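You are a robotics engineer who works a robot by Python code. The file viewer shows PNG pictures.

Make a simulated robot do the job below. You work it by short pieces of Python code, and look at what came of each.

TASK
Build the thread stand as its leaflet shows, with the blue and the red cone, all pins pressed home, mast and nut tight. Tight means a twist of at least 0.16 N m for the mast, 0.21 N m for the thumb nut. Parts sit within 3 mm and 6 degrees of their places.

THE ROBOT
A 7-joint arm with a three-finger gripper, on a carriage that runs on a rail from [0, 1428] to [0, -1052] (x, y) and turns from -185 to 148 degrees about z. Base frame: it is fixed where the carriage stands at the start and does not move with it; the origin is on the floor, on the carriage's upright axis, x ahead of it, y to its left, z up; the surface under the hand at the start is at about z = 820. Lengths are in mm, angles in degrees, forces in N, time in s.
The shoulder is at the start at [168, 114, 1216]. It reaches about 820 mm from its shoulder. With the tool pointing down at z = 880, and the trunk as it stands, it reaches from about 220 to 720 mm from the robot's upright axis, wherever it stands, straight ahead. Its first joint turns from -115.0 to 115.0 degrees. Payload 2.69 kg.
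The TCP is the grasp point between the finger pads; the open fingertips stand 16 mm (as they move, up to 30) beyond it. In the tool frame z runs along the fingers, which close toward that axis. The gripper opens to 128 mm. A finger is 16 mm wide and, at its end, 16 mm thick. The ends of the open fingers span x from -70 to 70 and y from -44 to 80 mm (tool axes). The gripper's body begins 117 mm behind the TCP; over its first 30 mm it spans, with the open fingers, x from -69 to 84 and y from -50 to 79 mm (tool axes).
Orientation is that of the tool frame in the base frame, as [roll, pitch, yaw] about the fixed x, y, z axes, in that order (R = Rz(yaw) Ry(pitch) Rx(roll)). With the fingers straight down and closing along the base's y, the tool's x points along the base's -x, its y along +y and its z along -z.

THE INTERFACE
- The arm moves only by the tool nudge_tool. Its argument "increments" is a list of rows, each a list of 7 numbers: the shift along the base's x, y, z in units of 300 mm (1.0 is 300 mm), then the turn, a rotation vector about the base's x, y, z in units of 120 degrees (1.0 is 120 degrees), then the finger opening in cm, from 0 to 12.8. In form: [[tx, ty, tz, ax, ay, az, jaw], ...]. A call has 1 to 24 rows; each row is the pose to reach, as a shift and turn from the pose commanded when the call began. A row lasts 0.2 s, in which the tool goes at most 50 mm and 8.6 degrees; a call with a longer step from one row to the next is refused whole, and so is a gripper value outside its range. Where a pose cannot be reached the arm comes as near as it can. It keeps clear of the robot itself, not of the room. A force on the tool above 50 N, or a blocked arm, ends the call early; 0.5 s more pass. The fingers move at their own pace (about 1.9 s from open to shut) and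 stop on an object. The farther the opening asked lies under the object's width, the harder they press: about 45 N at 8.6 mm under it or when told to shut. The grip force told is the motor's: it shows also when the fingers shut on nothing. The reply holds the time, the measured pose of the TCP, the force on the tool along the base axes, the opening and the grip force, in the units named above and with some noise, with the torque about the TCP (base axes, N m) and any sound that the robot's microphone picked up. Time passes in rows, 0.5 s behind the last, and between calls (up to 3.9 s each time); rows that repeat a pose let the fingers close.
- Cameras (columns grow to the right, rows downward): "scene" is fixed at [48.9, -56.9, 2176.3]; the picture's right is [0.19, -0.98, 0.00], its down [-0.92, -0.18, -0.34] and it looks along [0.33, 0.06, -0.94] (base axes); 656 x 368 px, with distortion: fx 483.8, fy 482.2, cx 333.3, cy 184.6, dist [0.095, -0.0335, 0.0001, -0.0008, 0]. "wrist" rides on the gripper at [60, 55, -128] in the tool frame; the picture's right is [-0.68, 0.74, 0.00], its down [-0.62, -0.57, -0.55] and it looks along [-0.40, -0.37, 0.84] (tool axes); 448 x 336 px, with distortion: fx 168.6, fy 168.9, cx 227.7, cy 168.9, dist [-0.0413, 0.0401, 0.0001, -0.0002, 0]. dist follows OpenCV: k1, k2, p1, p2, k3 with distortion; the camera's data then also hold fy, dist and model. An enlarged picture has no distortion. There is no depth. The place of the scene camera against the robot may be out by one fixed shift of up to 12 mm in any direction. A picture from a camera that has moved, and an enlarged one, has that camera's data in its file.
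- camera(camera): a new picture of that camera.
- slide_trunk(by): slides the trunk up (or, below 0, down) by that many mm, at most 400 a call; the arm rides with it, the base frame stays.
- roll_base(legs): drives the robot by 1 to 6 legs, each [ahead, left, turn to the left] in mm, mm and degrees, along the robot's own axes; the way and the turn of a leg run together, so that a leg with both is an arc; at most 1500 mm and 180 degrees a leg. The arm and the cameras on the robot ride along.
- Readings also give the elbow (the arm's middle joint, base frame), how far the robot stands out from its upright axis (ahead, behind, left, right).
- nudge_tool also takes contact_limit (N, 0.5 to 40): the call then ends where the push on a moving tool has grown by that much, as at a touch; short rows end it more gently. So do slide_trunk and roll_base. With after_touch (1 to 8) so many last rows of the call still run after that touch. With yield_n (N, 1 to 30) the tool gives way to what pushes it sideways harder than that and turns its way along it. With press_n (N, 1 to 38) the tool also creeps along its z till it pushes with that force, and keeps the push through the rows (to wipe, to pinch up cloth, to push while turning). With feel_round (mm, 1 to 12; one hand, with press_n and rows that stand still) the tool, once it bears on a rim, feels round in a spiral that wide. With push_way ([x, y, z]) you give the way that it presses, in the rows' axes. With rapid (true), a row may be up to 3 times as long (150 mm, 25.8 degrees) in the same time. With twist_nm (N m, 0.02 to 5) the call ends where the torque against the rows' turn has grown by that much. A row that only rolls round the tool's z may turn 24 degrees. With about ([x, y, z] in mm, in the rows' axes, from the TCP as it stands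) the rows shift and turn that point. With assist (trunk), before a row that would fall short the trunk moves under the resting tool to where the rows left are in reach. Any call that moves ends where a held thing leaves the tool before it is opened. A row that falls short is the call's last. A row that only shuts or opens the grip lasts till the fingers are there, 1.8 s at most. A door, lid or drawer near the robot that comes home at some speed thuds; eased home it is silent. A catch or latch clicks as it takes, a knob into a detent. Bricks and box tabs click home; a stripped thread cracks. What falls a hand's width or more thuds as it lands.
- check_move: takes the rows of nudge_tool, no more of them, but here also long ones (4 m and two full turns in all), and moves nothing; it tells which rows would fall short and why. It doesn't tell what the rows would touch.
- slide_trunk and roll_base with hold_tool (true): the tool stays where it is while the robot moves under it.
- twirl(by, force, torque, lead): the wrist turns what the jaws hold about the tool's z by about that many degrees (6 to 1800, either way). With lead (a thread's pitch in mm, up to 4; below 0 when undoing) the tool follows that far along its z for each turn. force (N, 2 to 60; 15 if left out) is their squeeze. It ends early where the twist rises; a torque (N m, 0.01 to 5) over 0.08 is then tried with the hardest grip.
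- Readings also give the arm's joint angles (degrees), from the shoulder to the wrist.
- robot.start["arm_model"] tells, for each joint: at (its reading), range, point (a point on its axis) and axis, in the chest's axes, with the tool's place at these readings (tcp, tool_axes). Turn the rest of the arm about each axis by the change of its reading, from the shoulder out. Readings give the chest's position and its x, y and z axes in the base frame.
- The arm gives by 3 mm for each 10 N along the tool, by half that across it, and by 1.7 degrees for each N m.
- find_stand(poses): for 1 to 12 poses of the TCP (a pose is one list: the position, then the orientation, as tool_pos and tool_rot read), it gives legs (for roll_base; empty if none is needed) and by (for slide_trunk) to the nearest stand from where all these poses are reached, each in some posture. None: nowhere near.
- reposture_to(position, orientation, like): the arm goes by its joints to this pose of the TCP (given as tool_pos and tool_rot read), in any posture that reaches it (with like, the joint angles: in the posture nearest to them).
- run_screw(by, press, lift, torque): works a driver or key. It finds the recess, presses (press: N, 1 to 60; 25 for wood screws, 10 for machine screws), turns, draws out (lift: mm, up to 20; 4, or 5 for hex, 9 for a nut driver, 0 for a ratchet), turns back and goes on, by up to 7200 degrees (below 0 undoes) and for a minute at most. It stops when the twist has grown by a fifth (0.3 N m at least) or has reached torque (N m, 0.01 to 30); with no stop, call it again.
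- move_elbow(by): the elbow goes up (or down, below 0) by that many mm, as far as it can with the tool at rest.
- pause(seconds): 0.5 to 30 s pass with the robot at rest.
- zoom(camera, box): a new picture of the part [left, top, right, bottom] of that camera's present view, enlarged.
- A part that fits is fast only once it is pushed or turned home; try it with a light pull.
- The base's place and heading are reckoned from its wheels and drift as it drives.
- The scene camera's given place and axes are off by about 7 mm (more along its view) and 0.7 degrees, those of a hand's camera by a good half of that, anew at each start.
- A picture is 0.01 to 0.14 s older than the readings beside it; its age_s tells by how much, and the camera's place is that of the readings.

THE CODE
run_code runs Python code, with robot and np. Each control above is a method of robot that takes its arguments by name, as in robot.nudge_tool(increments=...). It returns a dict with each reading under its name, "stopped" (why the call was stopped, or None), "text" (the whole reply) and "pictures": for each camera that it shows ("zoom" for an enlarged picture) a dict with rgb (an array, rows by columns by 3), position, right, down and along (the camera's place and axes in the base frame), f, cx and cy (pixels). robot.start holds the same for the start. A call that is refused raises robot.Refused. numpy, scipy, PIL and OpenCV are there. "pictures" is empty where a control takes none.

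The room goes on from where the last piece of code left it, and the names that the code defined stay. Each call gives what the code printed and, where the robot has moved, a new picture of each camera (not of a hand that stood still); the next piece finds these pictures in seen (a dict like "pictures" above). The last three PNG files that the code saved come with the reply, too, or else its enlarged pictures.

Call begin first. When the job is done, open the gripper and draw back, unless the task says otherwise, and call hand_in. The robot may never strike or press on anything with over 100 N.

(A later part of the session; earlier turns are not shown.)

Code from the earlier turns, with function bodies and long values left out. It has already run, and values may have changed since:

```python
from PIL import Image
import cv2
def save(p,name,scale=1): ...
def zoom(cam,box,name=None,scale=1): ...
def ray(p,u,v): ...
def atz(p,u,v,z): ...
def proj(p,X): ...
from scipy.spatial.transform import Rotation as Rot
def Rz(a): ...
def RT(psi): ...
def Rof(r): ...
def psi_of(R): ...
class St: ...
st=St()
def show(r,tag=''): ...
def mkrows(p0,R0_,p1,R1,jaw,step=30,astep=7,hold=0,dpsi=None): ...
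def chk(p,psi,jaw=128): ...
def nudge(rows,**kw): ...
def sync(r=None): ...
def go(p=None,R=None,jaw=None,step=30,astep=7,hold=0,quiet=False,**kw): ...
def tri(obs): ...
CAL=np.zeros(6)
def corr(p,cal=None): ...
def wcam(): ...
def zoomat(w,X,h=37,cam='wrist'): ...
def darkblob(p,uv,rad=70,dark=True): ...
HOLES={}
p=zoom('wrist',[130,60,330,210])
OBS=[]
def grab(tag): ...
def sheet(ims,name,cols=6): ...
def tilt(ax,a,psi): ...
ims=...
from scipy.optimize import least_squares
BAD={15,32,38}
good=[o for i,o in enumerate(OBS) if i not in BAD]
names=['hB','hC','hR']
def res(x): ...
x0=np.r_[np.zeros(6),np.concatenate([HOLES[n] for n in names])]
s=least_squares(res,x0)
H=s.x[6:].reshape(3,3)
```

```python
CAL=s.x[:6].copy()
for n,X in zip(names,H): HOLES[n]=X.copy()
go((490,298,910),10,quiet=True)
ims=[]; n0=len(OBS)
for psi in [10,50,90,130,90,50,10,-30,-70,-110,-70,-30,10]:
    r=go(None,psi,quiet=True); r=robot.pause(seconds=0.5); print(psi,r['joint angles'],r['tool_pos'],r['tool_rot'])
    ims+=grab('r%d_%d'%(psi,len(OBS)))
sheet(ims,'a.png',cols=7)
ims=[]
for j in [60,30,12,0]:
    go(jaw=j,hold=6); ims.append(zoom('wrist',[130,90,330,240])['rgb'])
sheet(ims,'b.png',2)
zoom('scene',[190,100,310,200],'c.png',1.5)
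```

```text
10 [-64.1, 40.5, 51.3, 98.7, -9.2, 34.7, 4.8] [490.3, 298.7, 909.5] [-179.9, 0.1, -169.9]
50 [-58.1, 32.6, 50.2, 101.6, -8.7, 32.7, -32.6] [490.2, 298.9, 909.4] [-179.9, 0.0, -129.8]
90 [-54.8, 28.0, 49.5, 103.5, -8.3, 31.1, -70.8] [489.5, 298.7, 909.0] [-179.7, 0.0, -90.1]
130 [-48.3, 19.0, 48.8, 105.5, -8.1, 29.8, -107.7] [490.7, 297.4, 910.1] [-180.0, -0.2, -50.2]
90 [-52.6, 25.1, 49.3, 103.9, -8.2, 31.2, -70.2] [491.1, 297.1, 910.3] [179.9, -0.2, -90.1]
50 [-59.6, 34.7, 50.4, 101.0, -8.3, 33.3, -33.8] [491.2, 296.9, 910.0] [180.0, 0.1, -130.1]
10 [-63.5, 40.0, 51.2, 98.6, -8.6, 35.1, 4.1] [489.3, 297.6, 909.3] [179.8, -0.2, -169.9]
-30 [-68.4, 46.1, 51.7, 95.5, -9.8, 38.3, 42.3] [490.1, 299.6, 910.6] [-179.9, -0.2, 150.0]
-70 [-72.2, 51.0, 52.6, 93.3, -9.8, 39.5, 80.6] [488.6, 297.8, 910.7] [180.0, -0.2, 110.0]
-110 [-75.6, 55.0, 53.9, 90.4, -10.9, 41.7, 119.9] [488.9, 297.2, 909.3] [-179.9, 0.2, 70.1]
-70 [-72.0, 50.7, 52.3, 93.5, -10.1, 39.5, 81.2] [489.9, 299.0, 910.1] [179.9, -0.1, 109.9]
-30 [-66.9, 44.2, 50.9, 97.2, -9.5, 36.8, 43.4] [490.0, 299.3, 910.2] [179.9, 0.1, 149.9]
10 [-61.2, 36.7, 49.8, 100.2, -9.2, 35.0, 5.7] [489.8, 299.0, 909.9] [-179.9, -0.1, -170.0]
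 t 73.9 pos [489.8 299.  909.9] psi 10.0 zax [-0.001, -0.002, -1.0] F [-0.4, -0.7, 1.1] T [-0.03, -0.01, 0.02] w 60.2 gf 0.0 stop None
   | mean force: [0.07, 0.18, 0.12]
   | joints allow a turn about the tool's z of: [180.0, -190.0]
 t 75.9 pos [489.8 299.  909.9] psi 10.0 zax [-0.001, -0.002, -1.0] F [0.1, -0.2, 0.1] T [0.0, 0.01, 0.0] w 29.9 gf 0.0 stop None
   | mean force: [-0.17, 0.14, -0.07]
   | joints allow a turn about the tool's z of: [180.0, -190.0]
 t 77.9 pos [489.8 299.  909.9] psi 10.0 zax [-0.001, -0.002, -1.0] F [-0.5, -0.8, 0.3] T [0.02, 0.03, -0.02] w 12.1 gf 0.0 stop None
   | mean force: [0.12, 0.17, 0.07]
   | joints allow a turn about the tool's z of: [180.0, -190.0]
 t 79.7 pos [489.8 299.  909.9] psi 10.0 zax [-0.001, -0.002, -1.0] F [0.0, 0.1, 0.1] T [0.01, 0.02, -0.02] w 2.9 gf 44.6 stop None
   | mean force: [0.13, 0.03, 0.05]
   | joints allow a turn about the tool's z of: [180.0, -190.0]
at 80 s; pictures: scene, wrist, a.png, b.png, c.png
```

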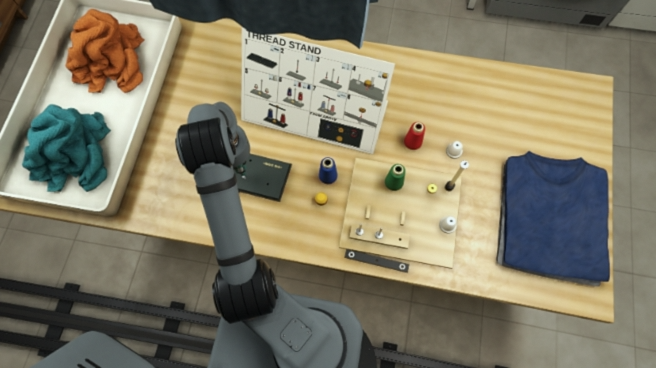

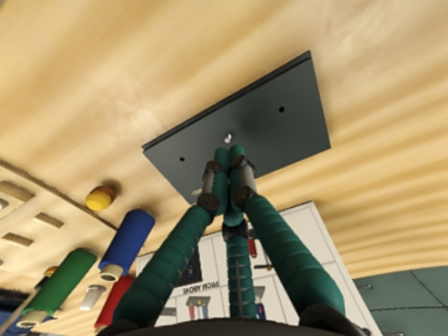

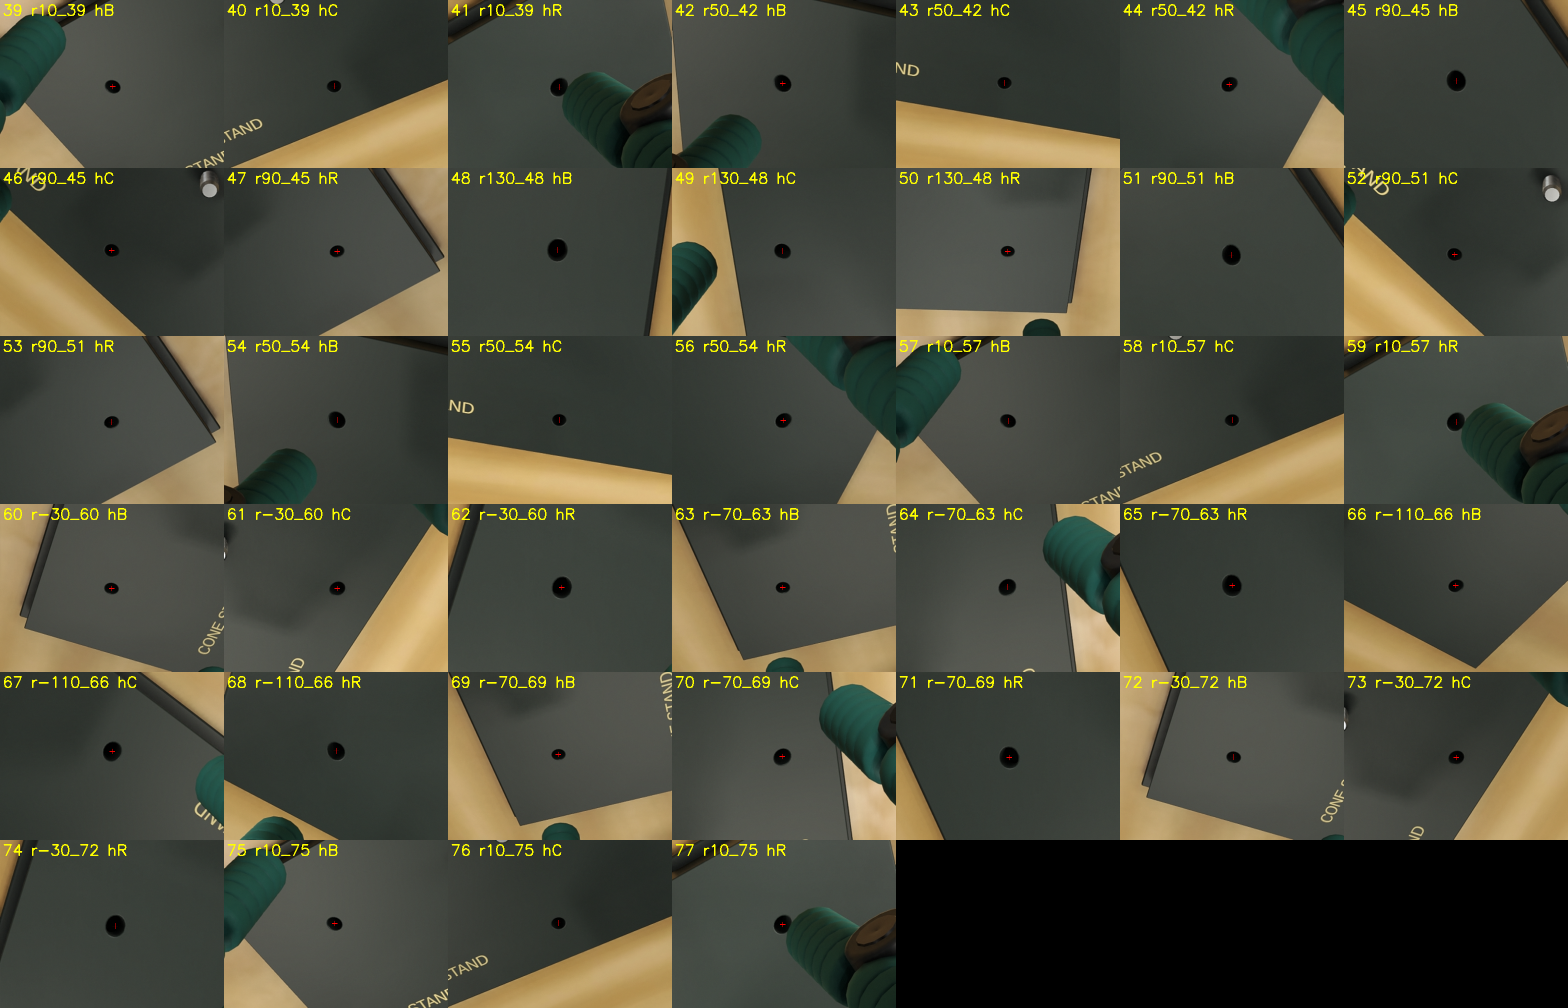

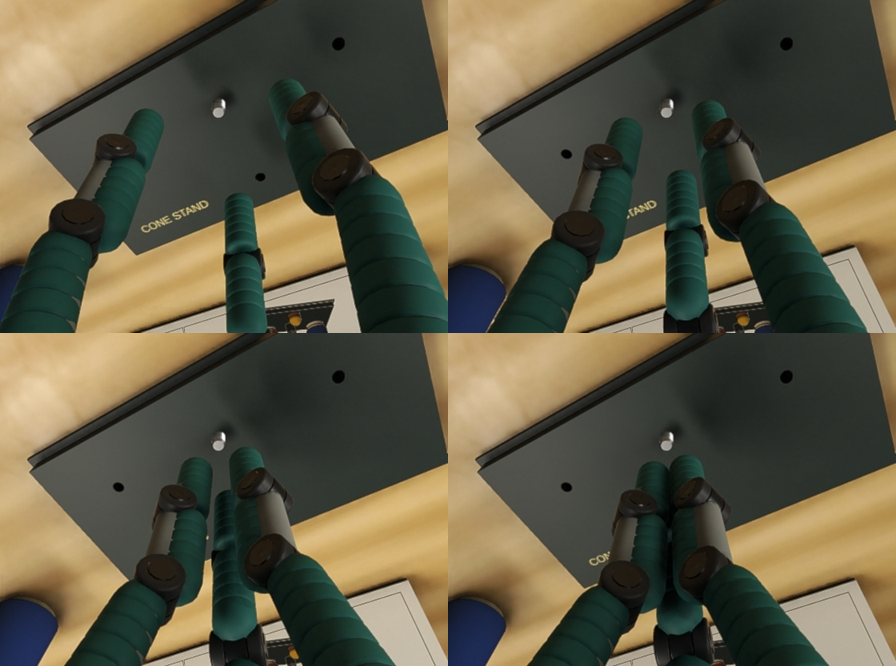

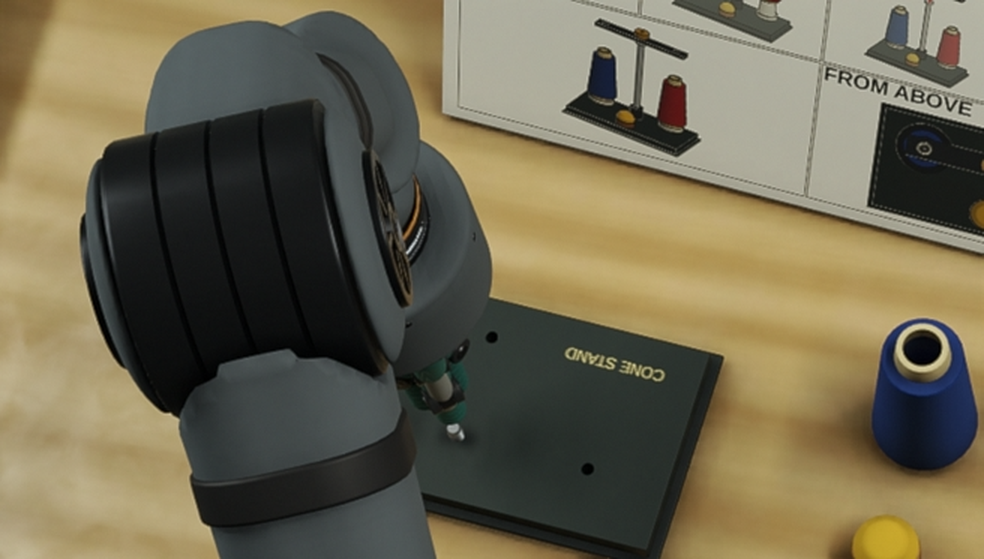

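```python
BAD={15,32,38}
good=[o for i,o in enumerate(OBS) if i not in BAD]
tags=sorted(set(o['tag'] for o in good),key=lambda t:[o['tag'] for o in good].index(t))
def withpose(q,e,tcp):
    q=dict(q); Rr=Rot.from_rotvec(e[3:],degrees=True).as_matrix()
    q['position']=Rr@(q['position']-tcp)+tcp+e[:3]
    for k in ['right','down','along']: q[k]=Rr@q[k]
    return q
def res2(x):
    out=[]
    for o in good:
        e=x[15+6*tags.index(o['tag']):][:6]
        q=corr(o['p'],x[:6]); tcp=q['position']+q['along']*150
        q=withpose(q,e,tcp)
        X=x[6+3*names.index(o['n']):][:3]
        e=proj(q,X)-o['uv']; dist=(X-q['position'])@q['along']
        out+=list(e/q['f']*dist/0.1)
    E=x[15:].reshape(-1,6)
    out+=list((E/np.array([.6,.6,.6,.12,.12,.12])).ravel())
    out+=list(x[:6]/np.array([3,3,5,.4,.4,.4]))
    return np.array(out)
x0=np.r_[CAL,np.concatenate([HOLES[n] for n in names]),np.zeros(6*len(tags))]
s=least_squares(res2,x0)
print(s.x[:6],s.x[6:15].reshape(3,3),'rms',np.sqrt(np.mean(s.fun[:2*len(good)]**2))*.1)
print(np.sqrt(np.diag(np.linalg.inv(s.jac.T@s.jac)))[:15])
for t,e in zip(tags,s.x[15:].reshape(-1,6)): print(t,e)
H=s.x[6:15].reshape(3,3); print(np.linalg.norm(H[0]-H[2]))
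```

```text
[-1.69 -3.45 -8.81 -0.41 -0.18 -0.33] [[481.16 226.13 840.01]
 [544.   293.54 839.98]
 [491.55 369.35 839.97]] rms 0.028840731953509488
[0.5  0.63 1.05 0.07 0.16 0.23 0.38 0.33 1.09 0.26 0.29 1.09 0.37 0.31 1.08]
0 [ 0.68 -1.43  0.26 -0.1  -0.05 -0.01]
60 [ 0.34  0.99 -0.17  0.06 -0.03 -0.04]
120 [ 0.59 -1.27  0.16 -0.    0.01 -0.05]
-60 [ 0.43  1.15  0.57  0.03 -0.02  0.01]
-120 [ 0.53 -0.19  0.57 -0.02 -0.02  0.03]
-170 [ 0.5   0.32 -0.48 -0.02 -0.04 -0.02]
a [-0.38  0.14 -0.24  0.08  0.03  0.  ]
b [ 0.68  0.07  0.02 -0.03 -0.02  0.09]
c [ 0.14  0.25  0.28 -0.03  0.01 -0.02]
d [-0.26 -0.97 -0.26 -0.03  0.   -0.08]
e [-0.3   0.01  0.75 -0.03  0.01 -0.01]
f [-0.09  0.51 -0.24  0.06  0.07  0.04]
g [-0.66  0.16 -0.35  0.03  0.02 -0.04]
r10_39 [-0.51  0.85  0.05  0.04  0.02  0.03]
r50_42 [ 0.03  0.75  0.35  0.05 -0.    0.03]
r90_45 [ 0.93  0.32 -0.21 -0.02 -0.04  0.1 ]
r130_48 [-0.29  0.32 -0.16 -0.    0.02  0.04]
r90_51 [-0.9  -0.55 -0.33 -0.04  0.04 -0.03]
r50_54 [ 0.16 -0.22 -0.12 -0.01 -0.02 -0.02]
r10_57 [-0.2   0.05  0.42 -0.01  0.01  0.01]
r-30_60 [ 0.07 -0.38 -0.37 -0.02  0.01  0.02]
r-70_63 [-0.15 -0.82 -0.71  0.01 -0.01  0.01]
r-110_66 [-1.42 -0.6  -0.41  0.01  0.07  0.04]
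r-70_69 [ 0.34  0.22  0.69 -0.04 -0.02 -0.07]
r-30_72 [-0.6   0.11 -0.67  0.06 -0.   -0.02]
r10_75 [ 0.32  0.23  0.6   0.01 -0.02 -0.02]
143.6004537630218
at 80 s; pictures: none, as the robot has not moved
```

```python
CAL=s.x[:6].copy()
for n,X in zip(names,H): HOLES[n]=X.copy()
HOLES['stud']=(H[0]+H[2])/2; print(HOLES)
go((490,298,1090),0,jaw=128,quiet=True)
go((440,-150,1090),0,quiet=True); r=robot.pause(seconds=.5); print(r['joint angles'],r['elbow'])
WA=wcam()
ZA=zoom('wrist',[150,120,330,255],'a.png',2)
```

```text
{'hB': array([481.16, 226.13, 840.01]), 'hC': array([544.  , 293.54, 839.98]), 'hR': array([491.55, 369.35, 839.97]), 'stud': array([486.35, 297.74, 839.99])}
[-18.4, 59.3, 13.6, 115.2, -16.0, 59.9, -57.1] [286.8, -15.0, 1489.4]
at 86 s; pictures: scene, wrist, a.png
```

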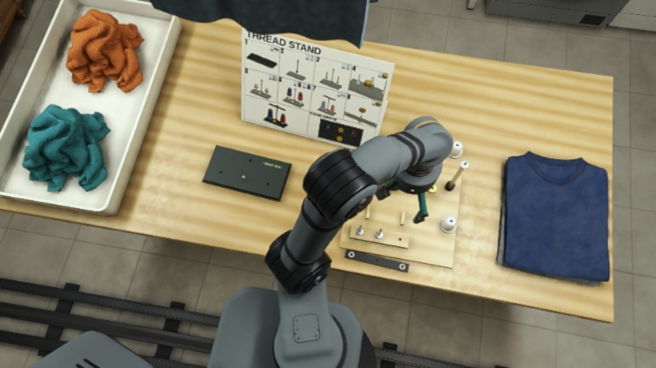

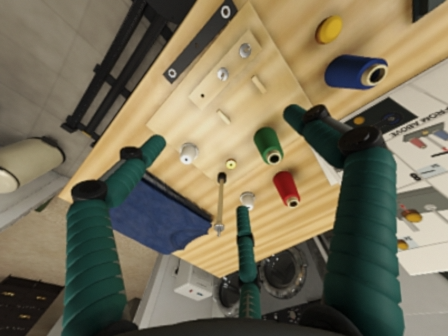

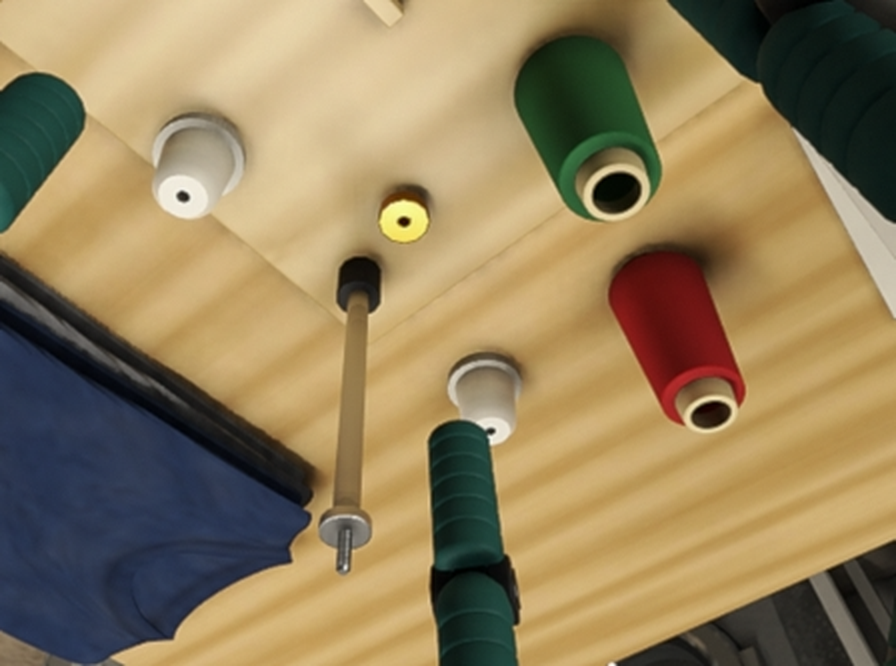

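```python
ZA2=zoom('wrist',[150,0,330,135],'b.png',2)
ZA3=zoom('wrist',[290,0,410,90])
go((480,-330,1090),70,quiet=True); r=robot.pause(seconds=.5); print(r['joint angles'],r['elbow'])
WB=wcam()
ZB=zoom('wrist',[150,90,330,225],'a.png',2)
```

```text
[10.5, 38.2, 30.9, 86.5, -20.3, 73.6, -139.1] [330.5, -159.7, 1448.9]
at 89 s; pictures: scene, wrist, b.png, a.png
```

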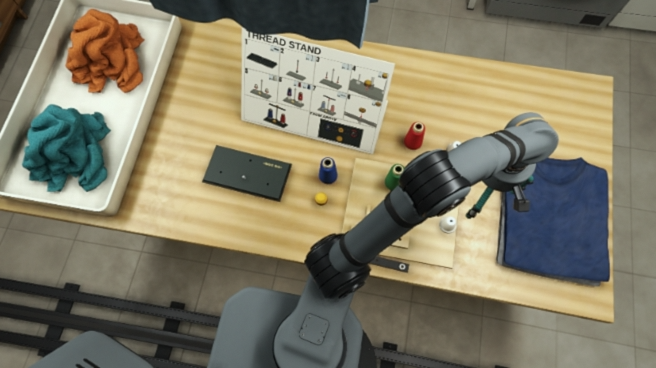

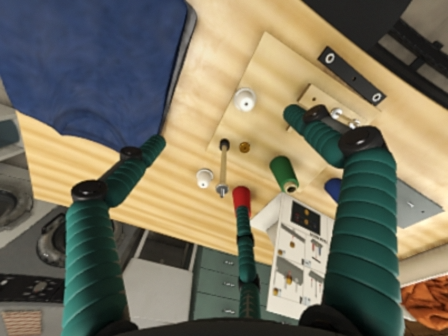

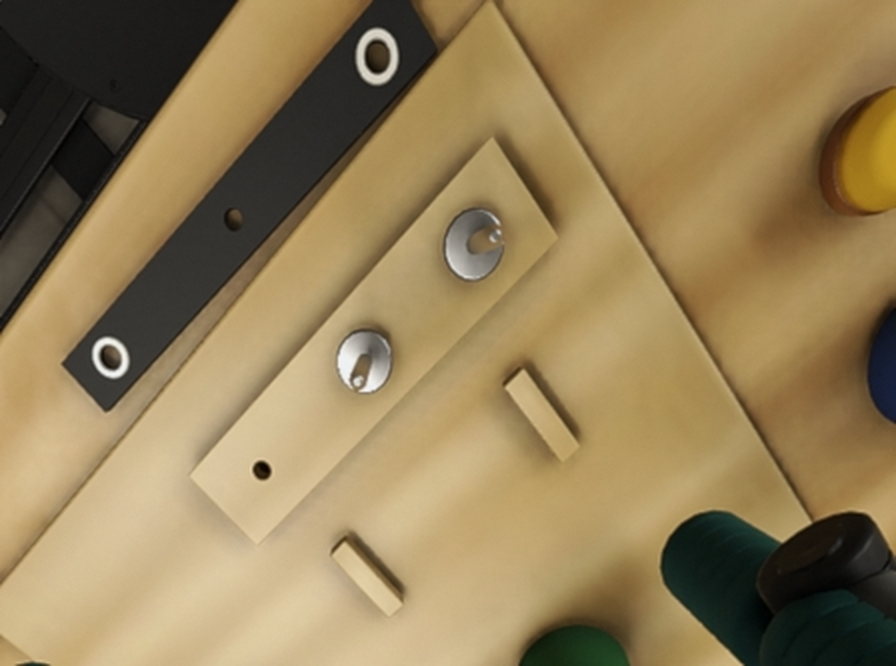

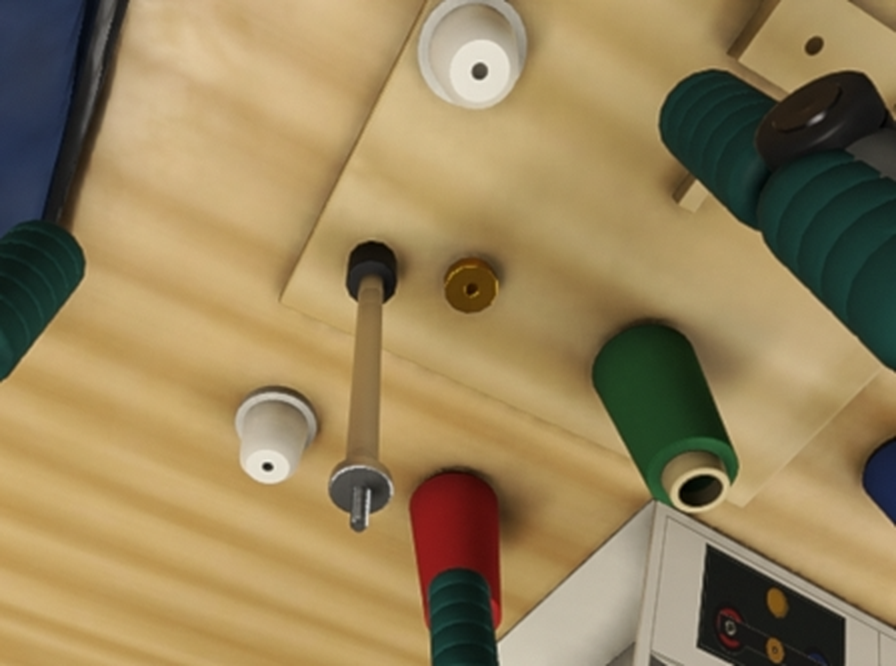

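```python
def P(p,u,v,s=2): return (corr(p),(u+.5)/s-.5,(v+.5)/s-.5)
T={}
for n,a,b in [('mast tip',(343,570),(359,526)),('mast collar',(345,529),(360,490)),('mast foot top',(359,293),(371,279)),('nut top',(404,221),(471,289)),('h2 top',(183,197),(479,70)),('h1 top',(490,431),(267,466)),('green top',(617,191),(700,488))]:
    X,e=tri([P(ZA,*a),P(ZB,*b)]); T[n]=X; print(n,X,e)
def size(p,X,px,s=2):
    q=corr(p); return px/s/q['f']*((X-q['position'])@q['along'])
print('collar',size(ZA,T['mast collar'],53),size(ZB,T['mast collar'],64))
print('shaft',size(ZA,T['mast collar']-[0,0,15],27),size(ZB,T['mast collar']-[0,0,15],31))
print('foot',size(ZA,T['mast foot top'],44),size(ZB,T['mast foot top'],51))
print('nut',size(ZA,T['nut top'],50),size(ZB,T['nut top'],54))
print('h2 top',size(ZB,T['h2 top'],59),'flange',size(ZB,T['h2 top']-[0,0,40],108))
print('green tube',size(ZA,T['green top'],68),'wind top',size(ZA,T['green top']-[0,0,12],102),'bottom',size(ZA,T['green top']-[0,0,100],113))
print('red top',atz(*P(ZA,711,413),T['green top'][2]))
X,e=tri([P(ZA2,262,470),P(ZB,814,45)]);print('block hole',X,e)
for n,uv in dict(pinA=(473,245),pinB=(364,361)).items(): print(n,atz(*P(ZA2,*uv),X[2]+6))
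for n,uv in dict(barL=(377,56),barC=(233,218),barR=(110,357)).items(): print(n,atz(*P(ZA2,*uv),826))
```

```text
mast tip [ 571.74 -296.14 1025.84] [0.13, 0.13]
mast collar [ 572.04 -296.2  1007.25] [0.61, 0.61]
mast foot top [ 572.2  -296.35  847.06] [0.1, 0.1]
nut top [ 555.75 -247.28  841.77] [0.05, 0.05]
h2 top [ 457.04 -305.2   873.95] [0.34, 0.34]
h1 top [ 693.19 -299.44  865.57] [0.08, 0.08]
green top [ 555.97 -136.02  937.21] [0.4, 0.4]
collar 21.614222333140116 21.828844306854364
shaft 11.420529971048106 11.042437064696
foot 25.077341581836443 25.63890050405778
nut 27.239901119075167 27.70914707168305
h2 top 23.80546965857066 flange 47.934116977935574
green tube 27.04343350542339 wind top 41.8027836434702 bottom 56.36568709503104
red top [ 690.39 -171.29  937.21]
block hole [ 386.27 -177.22  844.04] [0.38, 0.38]
pinA [385.99 -62.55 850.04]
pinB [ 386.15 -117.28  850.04]
barL [321.61 -51.37 826.  ]
barC [ 318.24 -123.4   826.  ]
barR [ 315.   -195.92  826.  ]
at 89 s; pictures: none, as the robot has not moved
```

```python
def toolcam(p,r=None):
    # camera (corrected) expressed in the tool frame, from the fixed mount
    q=dict(p); q['position']=MOUNT_p.copy(); q['right'],q['down'],q['along']=MOUNT_R.T
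    return corr(q)
w0=robot.start['pictures']['wrist']; Rs=Rof(robot.start)
MOUNT_p=Rs.T@(w0['position']-np.array(robot.start['tool_pos'])); MOUNT_R=Rs.T@np.array([w0['right'],w0['down'],w0['along']]).T
print(MOUNT_p,MOUNT_R.round(4).tolist())
r=robot.pause(seconds=.5); w=wcam(); Rs=Rof(r)
print(Rs.T@(w['position']-np.array(r['tool_pos'])),(Rs.T@np.array([w['right'],w['down'],w['along']]).T).round(4).tolist())
print(toolcam(w)['position'])
def circ(c,rad,n=48): 
    a=np.linspace(0,2*np.pi,n+1); return np.c_[c[0]+rad*np.cos(a),c[1]+rad*np.sin(a),np.full(n+1,c[2])]
def draw(im,q,pts,col,s):
    uv=np.array([proj(q,X) for X in pts]); uv=(uv+.5)*s-.5
    cv2.polylines(im,[np.round(uv*16).astype(np.int32)],False,col,1,cv2.LINE_AA,4)
def big(p,s): return cv2.resize(p['rgb'],None,fx=s,fy=s,interpolation=cv2.INTER_CUBIC)
FP={}
for j,nm in [(24,'a.png'),(60,'b.png')]:
    r=go(jaw=j,hold=8)
    p=zoom('wrist',[160,115,310,227]); q=toolcam(p); im=big(p,2.5); FP[j]=p
    for ang in [90,210,330]:
        c=(j/2+8)*np.array([np.cos(np.radians(ang)),np.sin(np.radians(ang))])
        for z,col in [(30,(255,0,0)),(20,(255,255,0)),(10,(0,255,255)),(0,(255,255,255)),(-20,(255,0,255)),(-40,(0,255,0))]:
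            draw(im,q,circ([c[0],c[1],z],8),col,2.5)
    draw(im,q,[[0,0,-40],[0,0,100]],(255,255,255),2.5)
    Image.fromarray(im).save(nm)
```

```text
[  58.5   54.8 -126.6] [[-0.676, -0.6163, -0.404], [0.7369, -0.5656, -0.3702], [-0.0003, -0.548, 0.8364]]
[  59.13   52.77 -127.49] [[-0.6748, -0.6174, -0.4043], [0.7379, -0.5647, -0.3692], [-0.0003, -0.5476, 0.8368]]
[  65.33   58.76 -132.08]
 t 92.3 pos [ 480.  -330.  1089.2] psi 69.7 zax [0.004, 0.0, -1.0] F [-0.7, 0.1, -0.5] T [0.01, 0.0, -0.01] w 24.6 gf 0.2 stop None
   | mean force: [-0.15, 0.12, 0.05]
   | joints allow a turn about the tool's z of: [330.0, -40.0]
 t 94.7 pos [ 480.  -330.  1089.2] psi 69.7 zax [0.004, 0.0, -1.0] F [-0.3, -0.5, 0.3] T [0.0, 0.0, 0.0] w 59.8 gf 0.1 stop None
   | mean force: [-0.08, -0.1, -0.02]
   | joints allow a turn about the tool's z of: [330.0, -40.0]
at 95 s; pictures: scene, wrist, a.png, b.png
```

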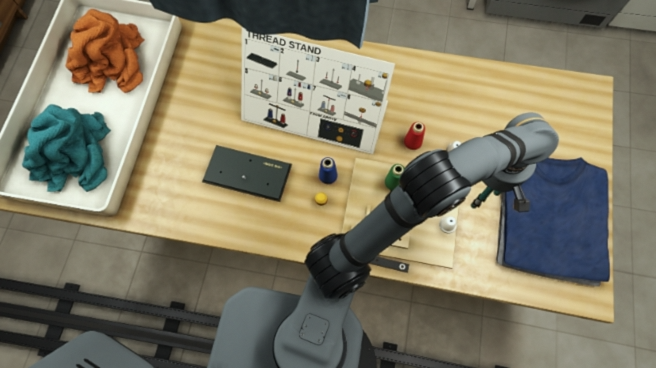

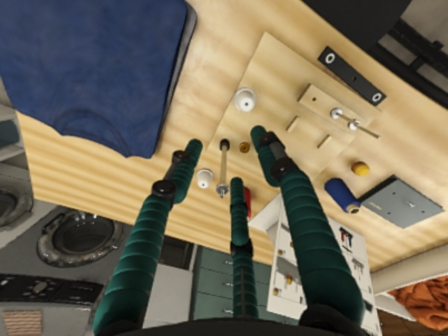

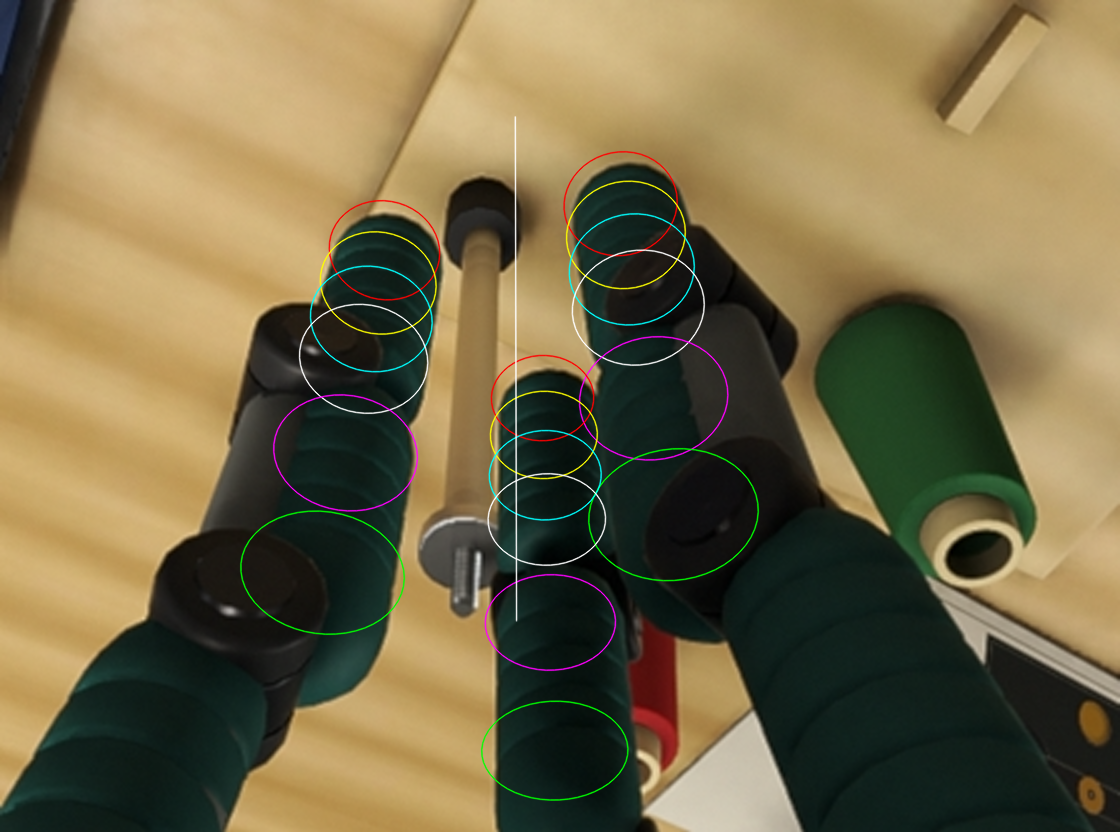

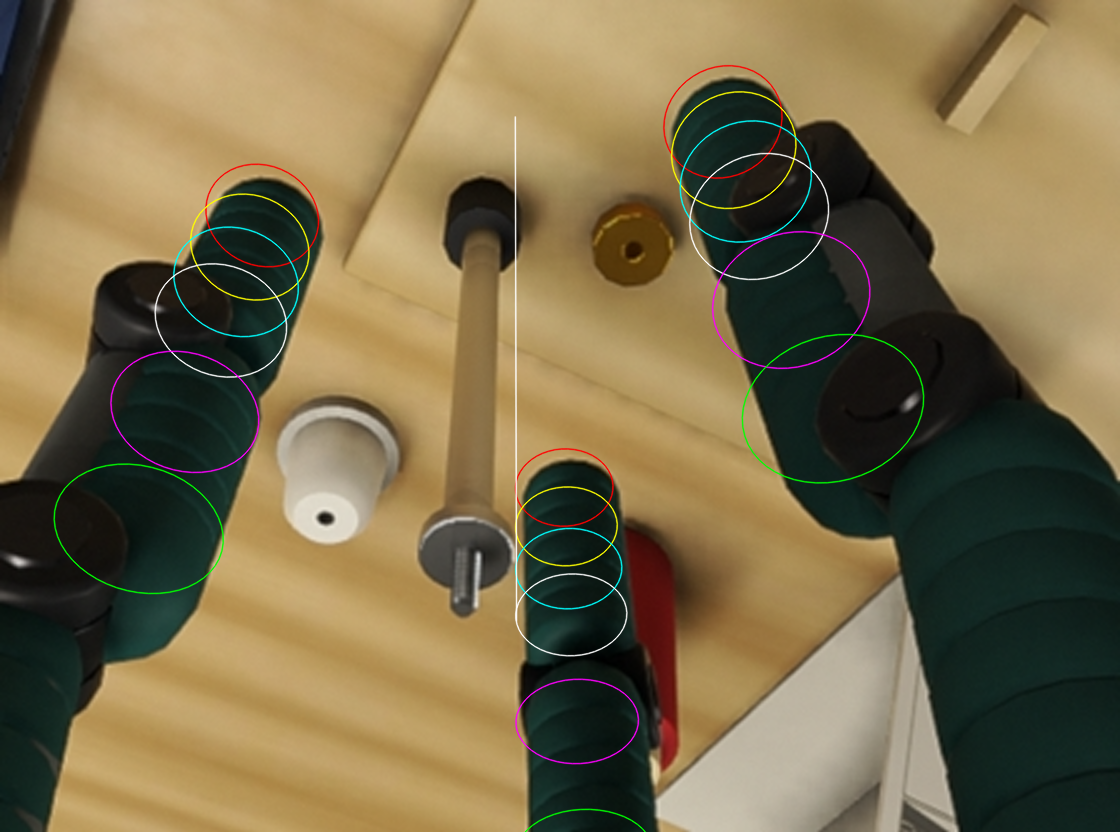

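```python
MOUNT_p=np.array([60.,55,-128])
def campose(p):
    Rc=np.array([p['right'],p['down'],p['along']],float).T
    R=Rc@MOUNT_R.T
    return np.array(p['position'])-R@MOUNT_p,R
for t in tags[13:]:
    o=[o for o in good if o['tag']==t][0]; print(t,campose(o['p'])[0], campose(o['p'])[0]+s.x[15:].reshape(-1,6)[tags.index(t)][:3])
go((572,-296.3,1075),0,jaw=50,step=20); r=robot.pause(seconds=.5); print(r['joint angles'])
w=wcam(); print(campose(w)[0],r['tool_pos'])
def axisview(name,box=[190,100,270,180],s=2.5,marks=(),rings=()):
    p=zoom('wrist',box); q=toolcam(p); im=big(p,s)
    draw(im,q,[[0,0,-60],[0,0,300]],(255,255,255),s)
    for z,rad in rings: draw(im,q,circ([0,0,z],rad),(255,0,0),s)
    for X,rad in marks: draw(im,corr(p),circ(X,rad),(0,255,255),s)
    Image.fromarray(im).save(name); return p
tz=campose(w)[0][2]
p=axisview('a.png',box=[185,95,275,163],rings=[(tz-1007.3,10.9),(tz-1025.8,3),(tz-847,12.7)])
```

```text
r10_39 [492.5  296.47 908.52] [491.99 297.32 908.57]
r50_42 [492.03 297.16 907.97] [492.06 297.91 908.31]
r90_45 [490.84 298.28 908.93] [491.76 298.61 908.72]
r130_48 [490.99 298.82 908.84] [490.7  299.13 908.67]
r90_51 [492.26 299.21 909.16] [491.36 298.65 908.83]
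r50_54 [491.48 298.07 908.6 ] [491.64 297.85 908.49]
r10_57 [491.7  298.3  908.22] [491.49 298.34 908.64]
r-30_60 [491.18 298.42 909.69] [491.24 298.04 909.32]
r-70_63 [490.74 298.47 909.75] [490.59 297.66 909.04]
r-110_66 [491.8  298.55 908.64] [490.38 297.96 908.23]
r-70_69 [490.52 297.5  908.  ] [490.86 297.72 908.69]
r-30_72 [492.01 297.85 909.42] [491.41 297.96 908.75]
r10_75 [491.3  297.63 907.94] [491.62 297.85 908.54]
 t 97.1 pos [ 571.3 -295.8 1074. ] psi -0.2 zax [0.0, 0.003, -1.0] F [0.3, -0.1, 0.0] T [-0.01, 0.04, -0.02] w 49.6 gf 0.0 stop None
   | joints allow a turn about the tool's z of: [260.0, -120.0]
[3.3, 35.8, 44.0, 65.5, -23.9, 83.6, -63.2]
[ 573.67 -297.15 1073.59] [570.8, -296.1, 1074.0]
at 98 s; pictures: scene, wrist, a.png
```

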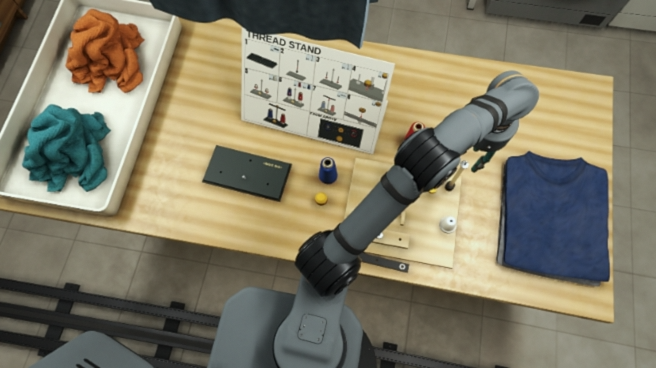

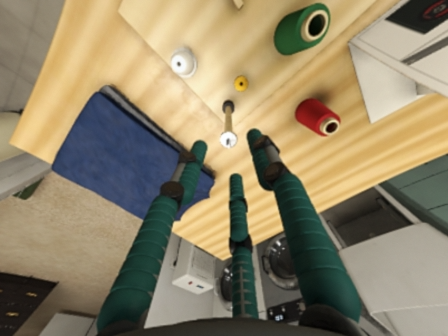

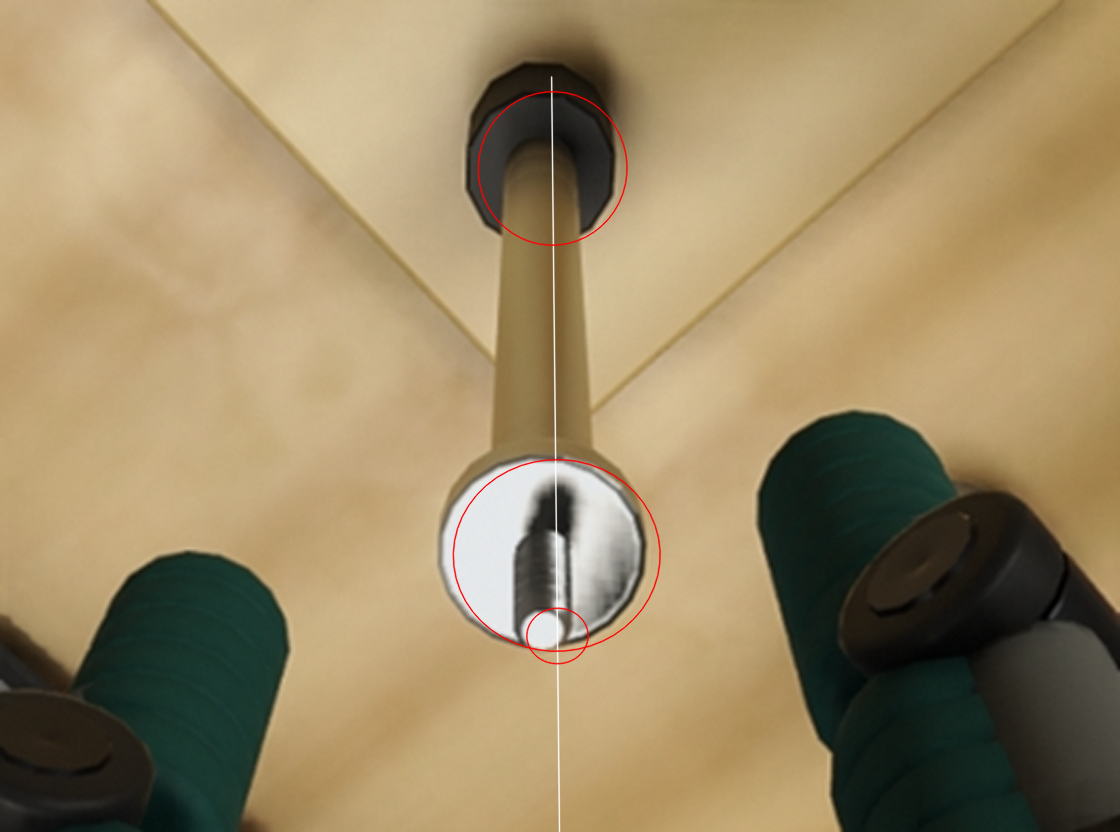

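```python
ZOFF=-1.3
def intool(p,u,v,ztool,s=2.5):
    return atz(toolcam(p),(u+.5)/s-.5,(v+.5)/s-.5,ztool)
def off(p,u,v,zworld,s=2.5):
    X=intool(p,u,v,st.p[2]+ZOFF-zworld,s); return (st.R@X)[:2]
d=off(p,542,553,1007.3); print(d, off(p,541,166,847))
MASTXY=st.p[:2]+d
go([*MASTXY,1010],step=15,contact_limit=3)
go([*MASTXY,940],step=15,contact_limit=3)
tz=st.p[2]+ZOFF
p=axisview('a.png',box=[150,110,330,290],rings=[(tz-1007.3,10.9),(tz-1025.8,2.5),(tz-847,12.7)])
```

```text
[-1.35 -0.78] [-1.69 -1.01]
 t 100.6 pos [ 569.9 -296.5 1008.9] psi 0.1 zax [0.002, 0.003, -1.0] F [0.3, -0.2, -0.8] T [0.0, 0.01, 0.01] w 49.6 gf 0.1 stop None
   | joints allow a turn about the tool's z of: [250.0, -120.0]
 t 103.8 pos [ 569.7 -295.8  940.2] psi 0.1 zax [0.002, 0.003, -1.0] F [0.2, 0.5, -0.5] T [0.01, -0.01, -0.01] w 49.6 gf 0.1 stop None
   | joints allow a turn about the tool's z of: [240.0, -120.0]
at 104 s; pictures: scene, wrist, a.png
```

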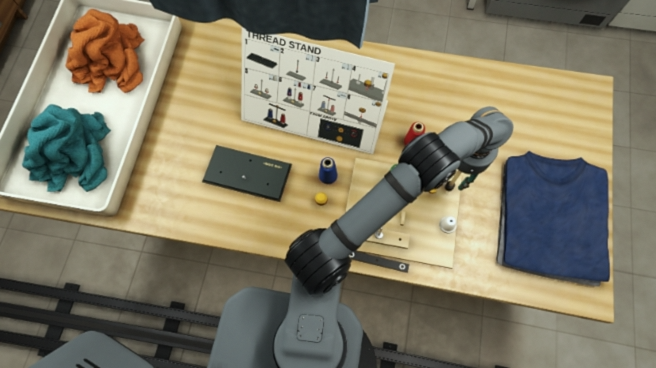

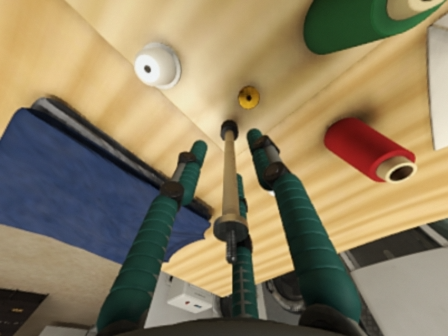

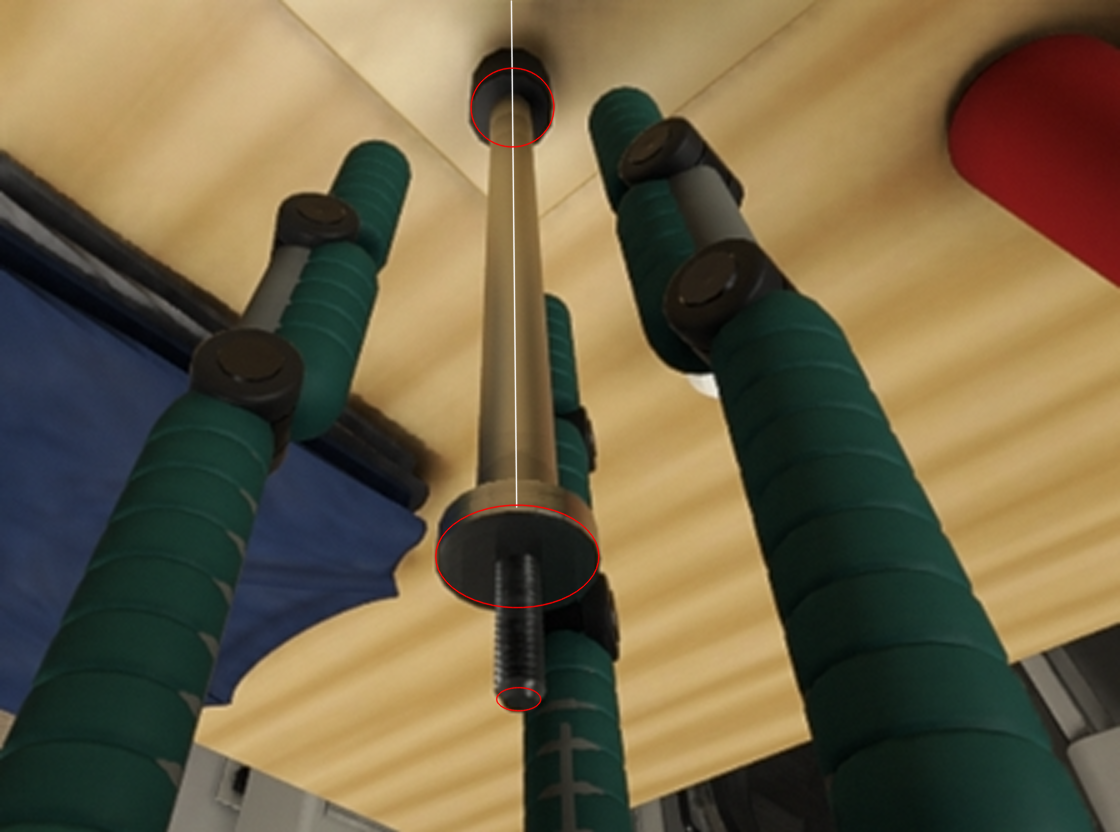

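```python
go(jaw=20,hold=2)
r=go(jaw=0,hold=3)
axisview('a.png',box=[150,110,330,290],rings=[(tz-1007.3,10.9),(tz-1025.8,2.5),(tz-847,12.7)])
if r['width']<14:
    go(st.p+[0,0,30],step=8); r=robot.pause(seconds=1); show(r)
    axisview('b.png',box=[190,100,270,160],rings=[(tz-847,12.7),(tz-825,12.7)])
MTZ=tz
```

```text
t 105.0 pos [ 569.7 -295.7  940.4] psi 0.1 zax [0.002, 0.003, -1.0] F [-1.1, 0.4, 0.3] T [-0.01, -0.03, -0.01] w 19.5 gf 0.0 stop None
   | mean force: [-0.01, 0.26, 0.13]
   | joints allow a turn about the tool's z of: [240.0, -120.0]
 t 106.6 pos [ 569.7 -295.7  940.2] psi 0.1 zax [0.002, 0.003, -1.0] F [-0.3, -0.4, 0.3] T [-0.04, -0.01, 0.03] w 11.5 gf 44.9 stop None
   | mean force: [-0.07, -0.02, 0.06]
   | joints allow a turn about the tool's z of: [240.0, -120.0]
 t 107.8 pos [ 570.8 -296.3  969.3] psi 0.1 zax [0.002, 0.003, -1.0] F [0.2, -0.6, -0.8] T [0.01, 0.01, 0.03] w 11.5 gf 44.8 stop None
   | joints allow a turn about the tool's z of: [240.0, -120.0]
 t 108.8 pos [ 570.8 -296.4  969. ] psi 0.1 zax [0.002, 0.003, -1.0] F [0.7, 0.7, -0.6] T [-0.02, -0.01, -0.05] w 11.5 gf 45.0 stop None
   | mean force: [0.24, 0.03, -0.73]
at 109 s; pictures: scene, wrist, a.png, b.png
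```

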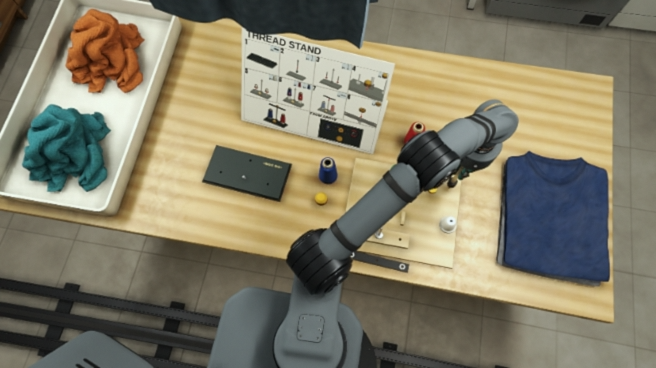

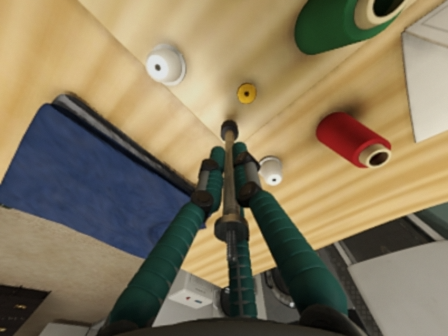

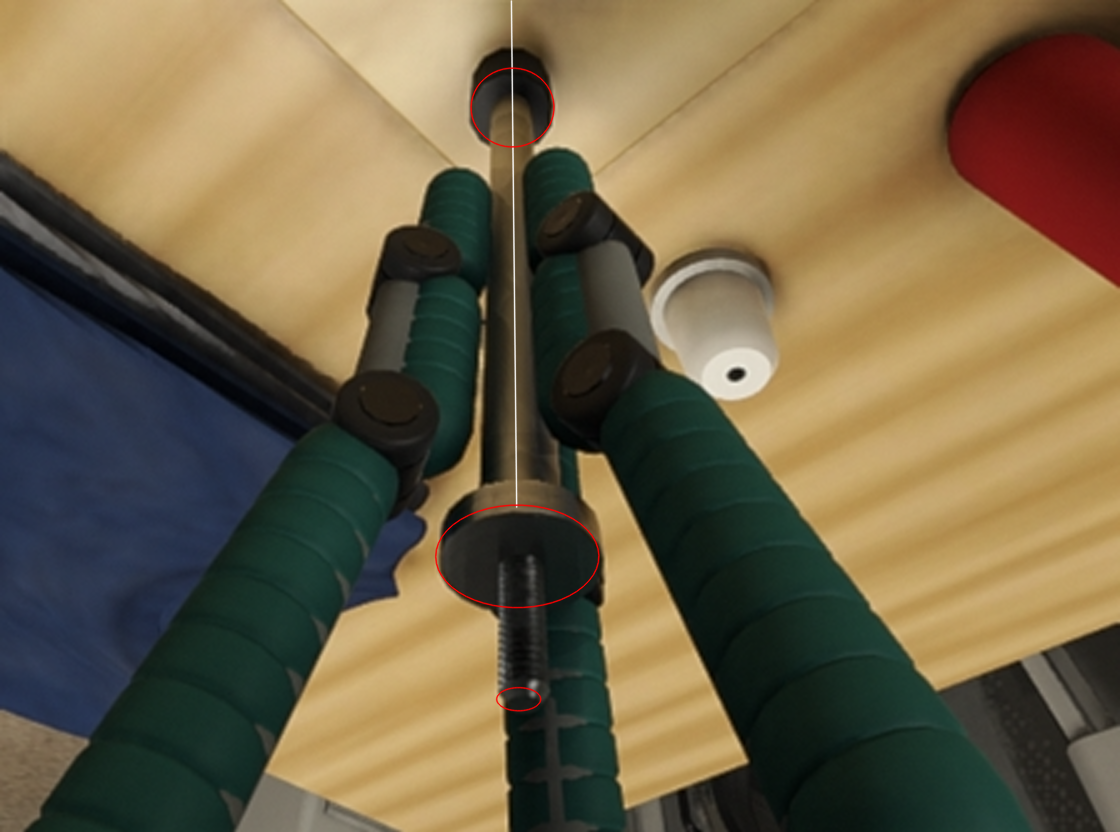

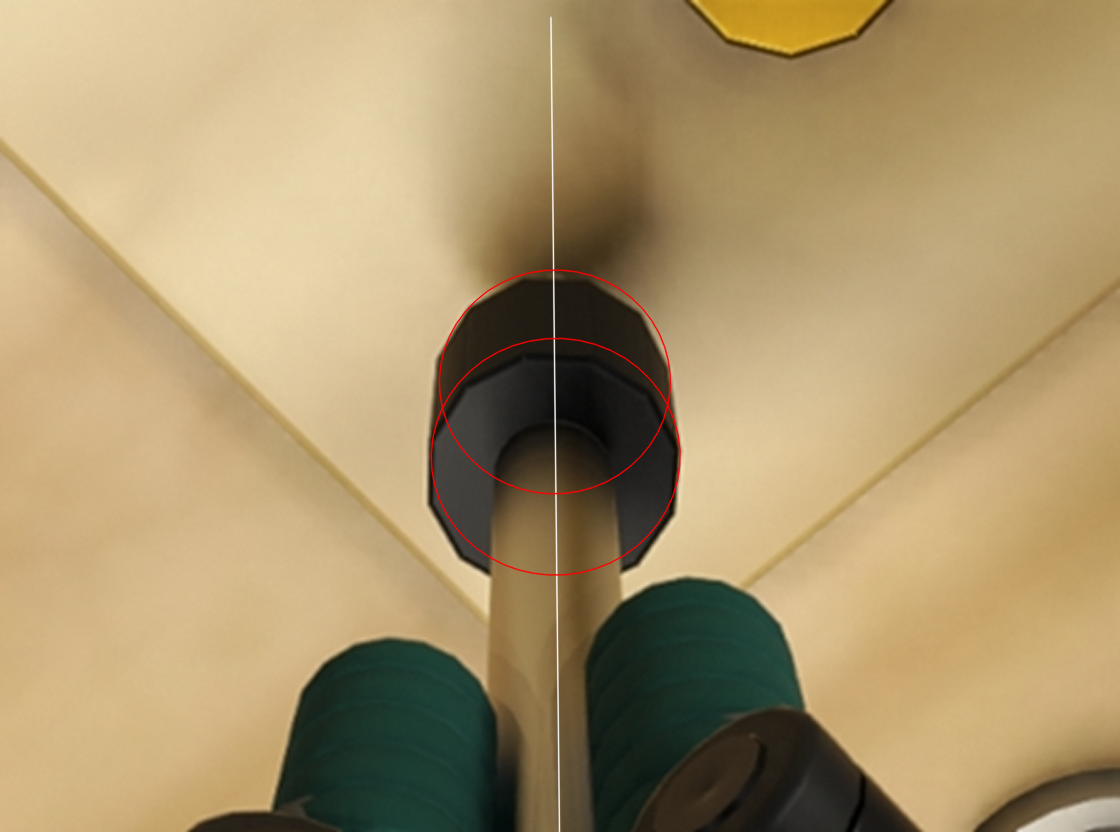

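```python
go([st.p[0],st.p[1],1100],step=25)
go([485,297.7,1100],step=30)
go([485,297.7,1010],step=20); r=robot.pause(seconds=.7); print(r['joint angles'])
w=wcam(); print(campose(w)[0])
tz=st.p[2]+ZOFF
p=axisview('a.png',box=[190,85,270,145],rings=[(110.7,12.7),(tz-840,3),(tz-852,3)],marks=[(HOLES['stud'],3)])
```

```text
t 110.5 pos [ 571.4 -298.  1100. ] psi 0.1 zax [0.002, 0.003, -1.0] F [0.3, -0.7, -1.0] T [-0.02, -0.02, 0.02] w 11.5 gf 45.2 stop None
   | joints allow a turn about the tool's z of: [260.0, -110.0]
 t 115.2 pos [ 483.3  297.6 1099.9] psi -0.1 zax [-0.002, 0.0, -1.0] F [0.1, -0.6, -0.9] T [0.0, 0.01, 0.0] w 11.5 gf 44.9 stop None
   | joints allow a turn about the tool's z of: [180.0, -190.0]
 t 116.7 pos [ 484.3  297.9 1009.2] psi -0.2 zax [-0.002, 0.0, -1.0] F [-0.4, 0.4, -1.3] T [-0.02, 0.0, 0.03] w 11.5 gf 44.5 stop None
   | joints allow a turn about the tool's z of: [170.0, -190.0]
[-62.9, 38.9, 36.0, 98.7, -14.0, 52.9, 10.1]
[ 487.58  295.78 1008.18]
at 117 s; pictures: scene, wrist, a.png
```

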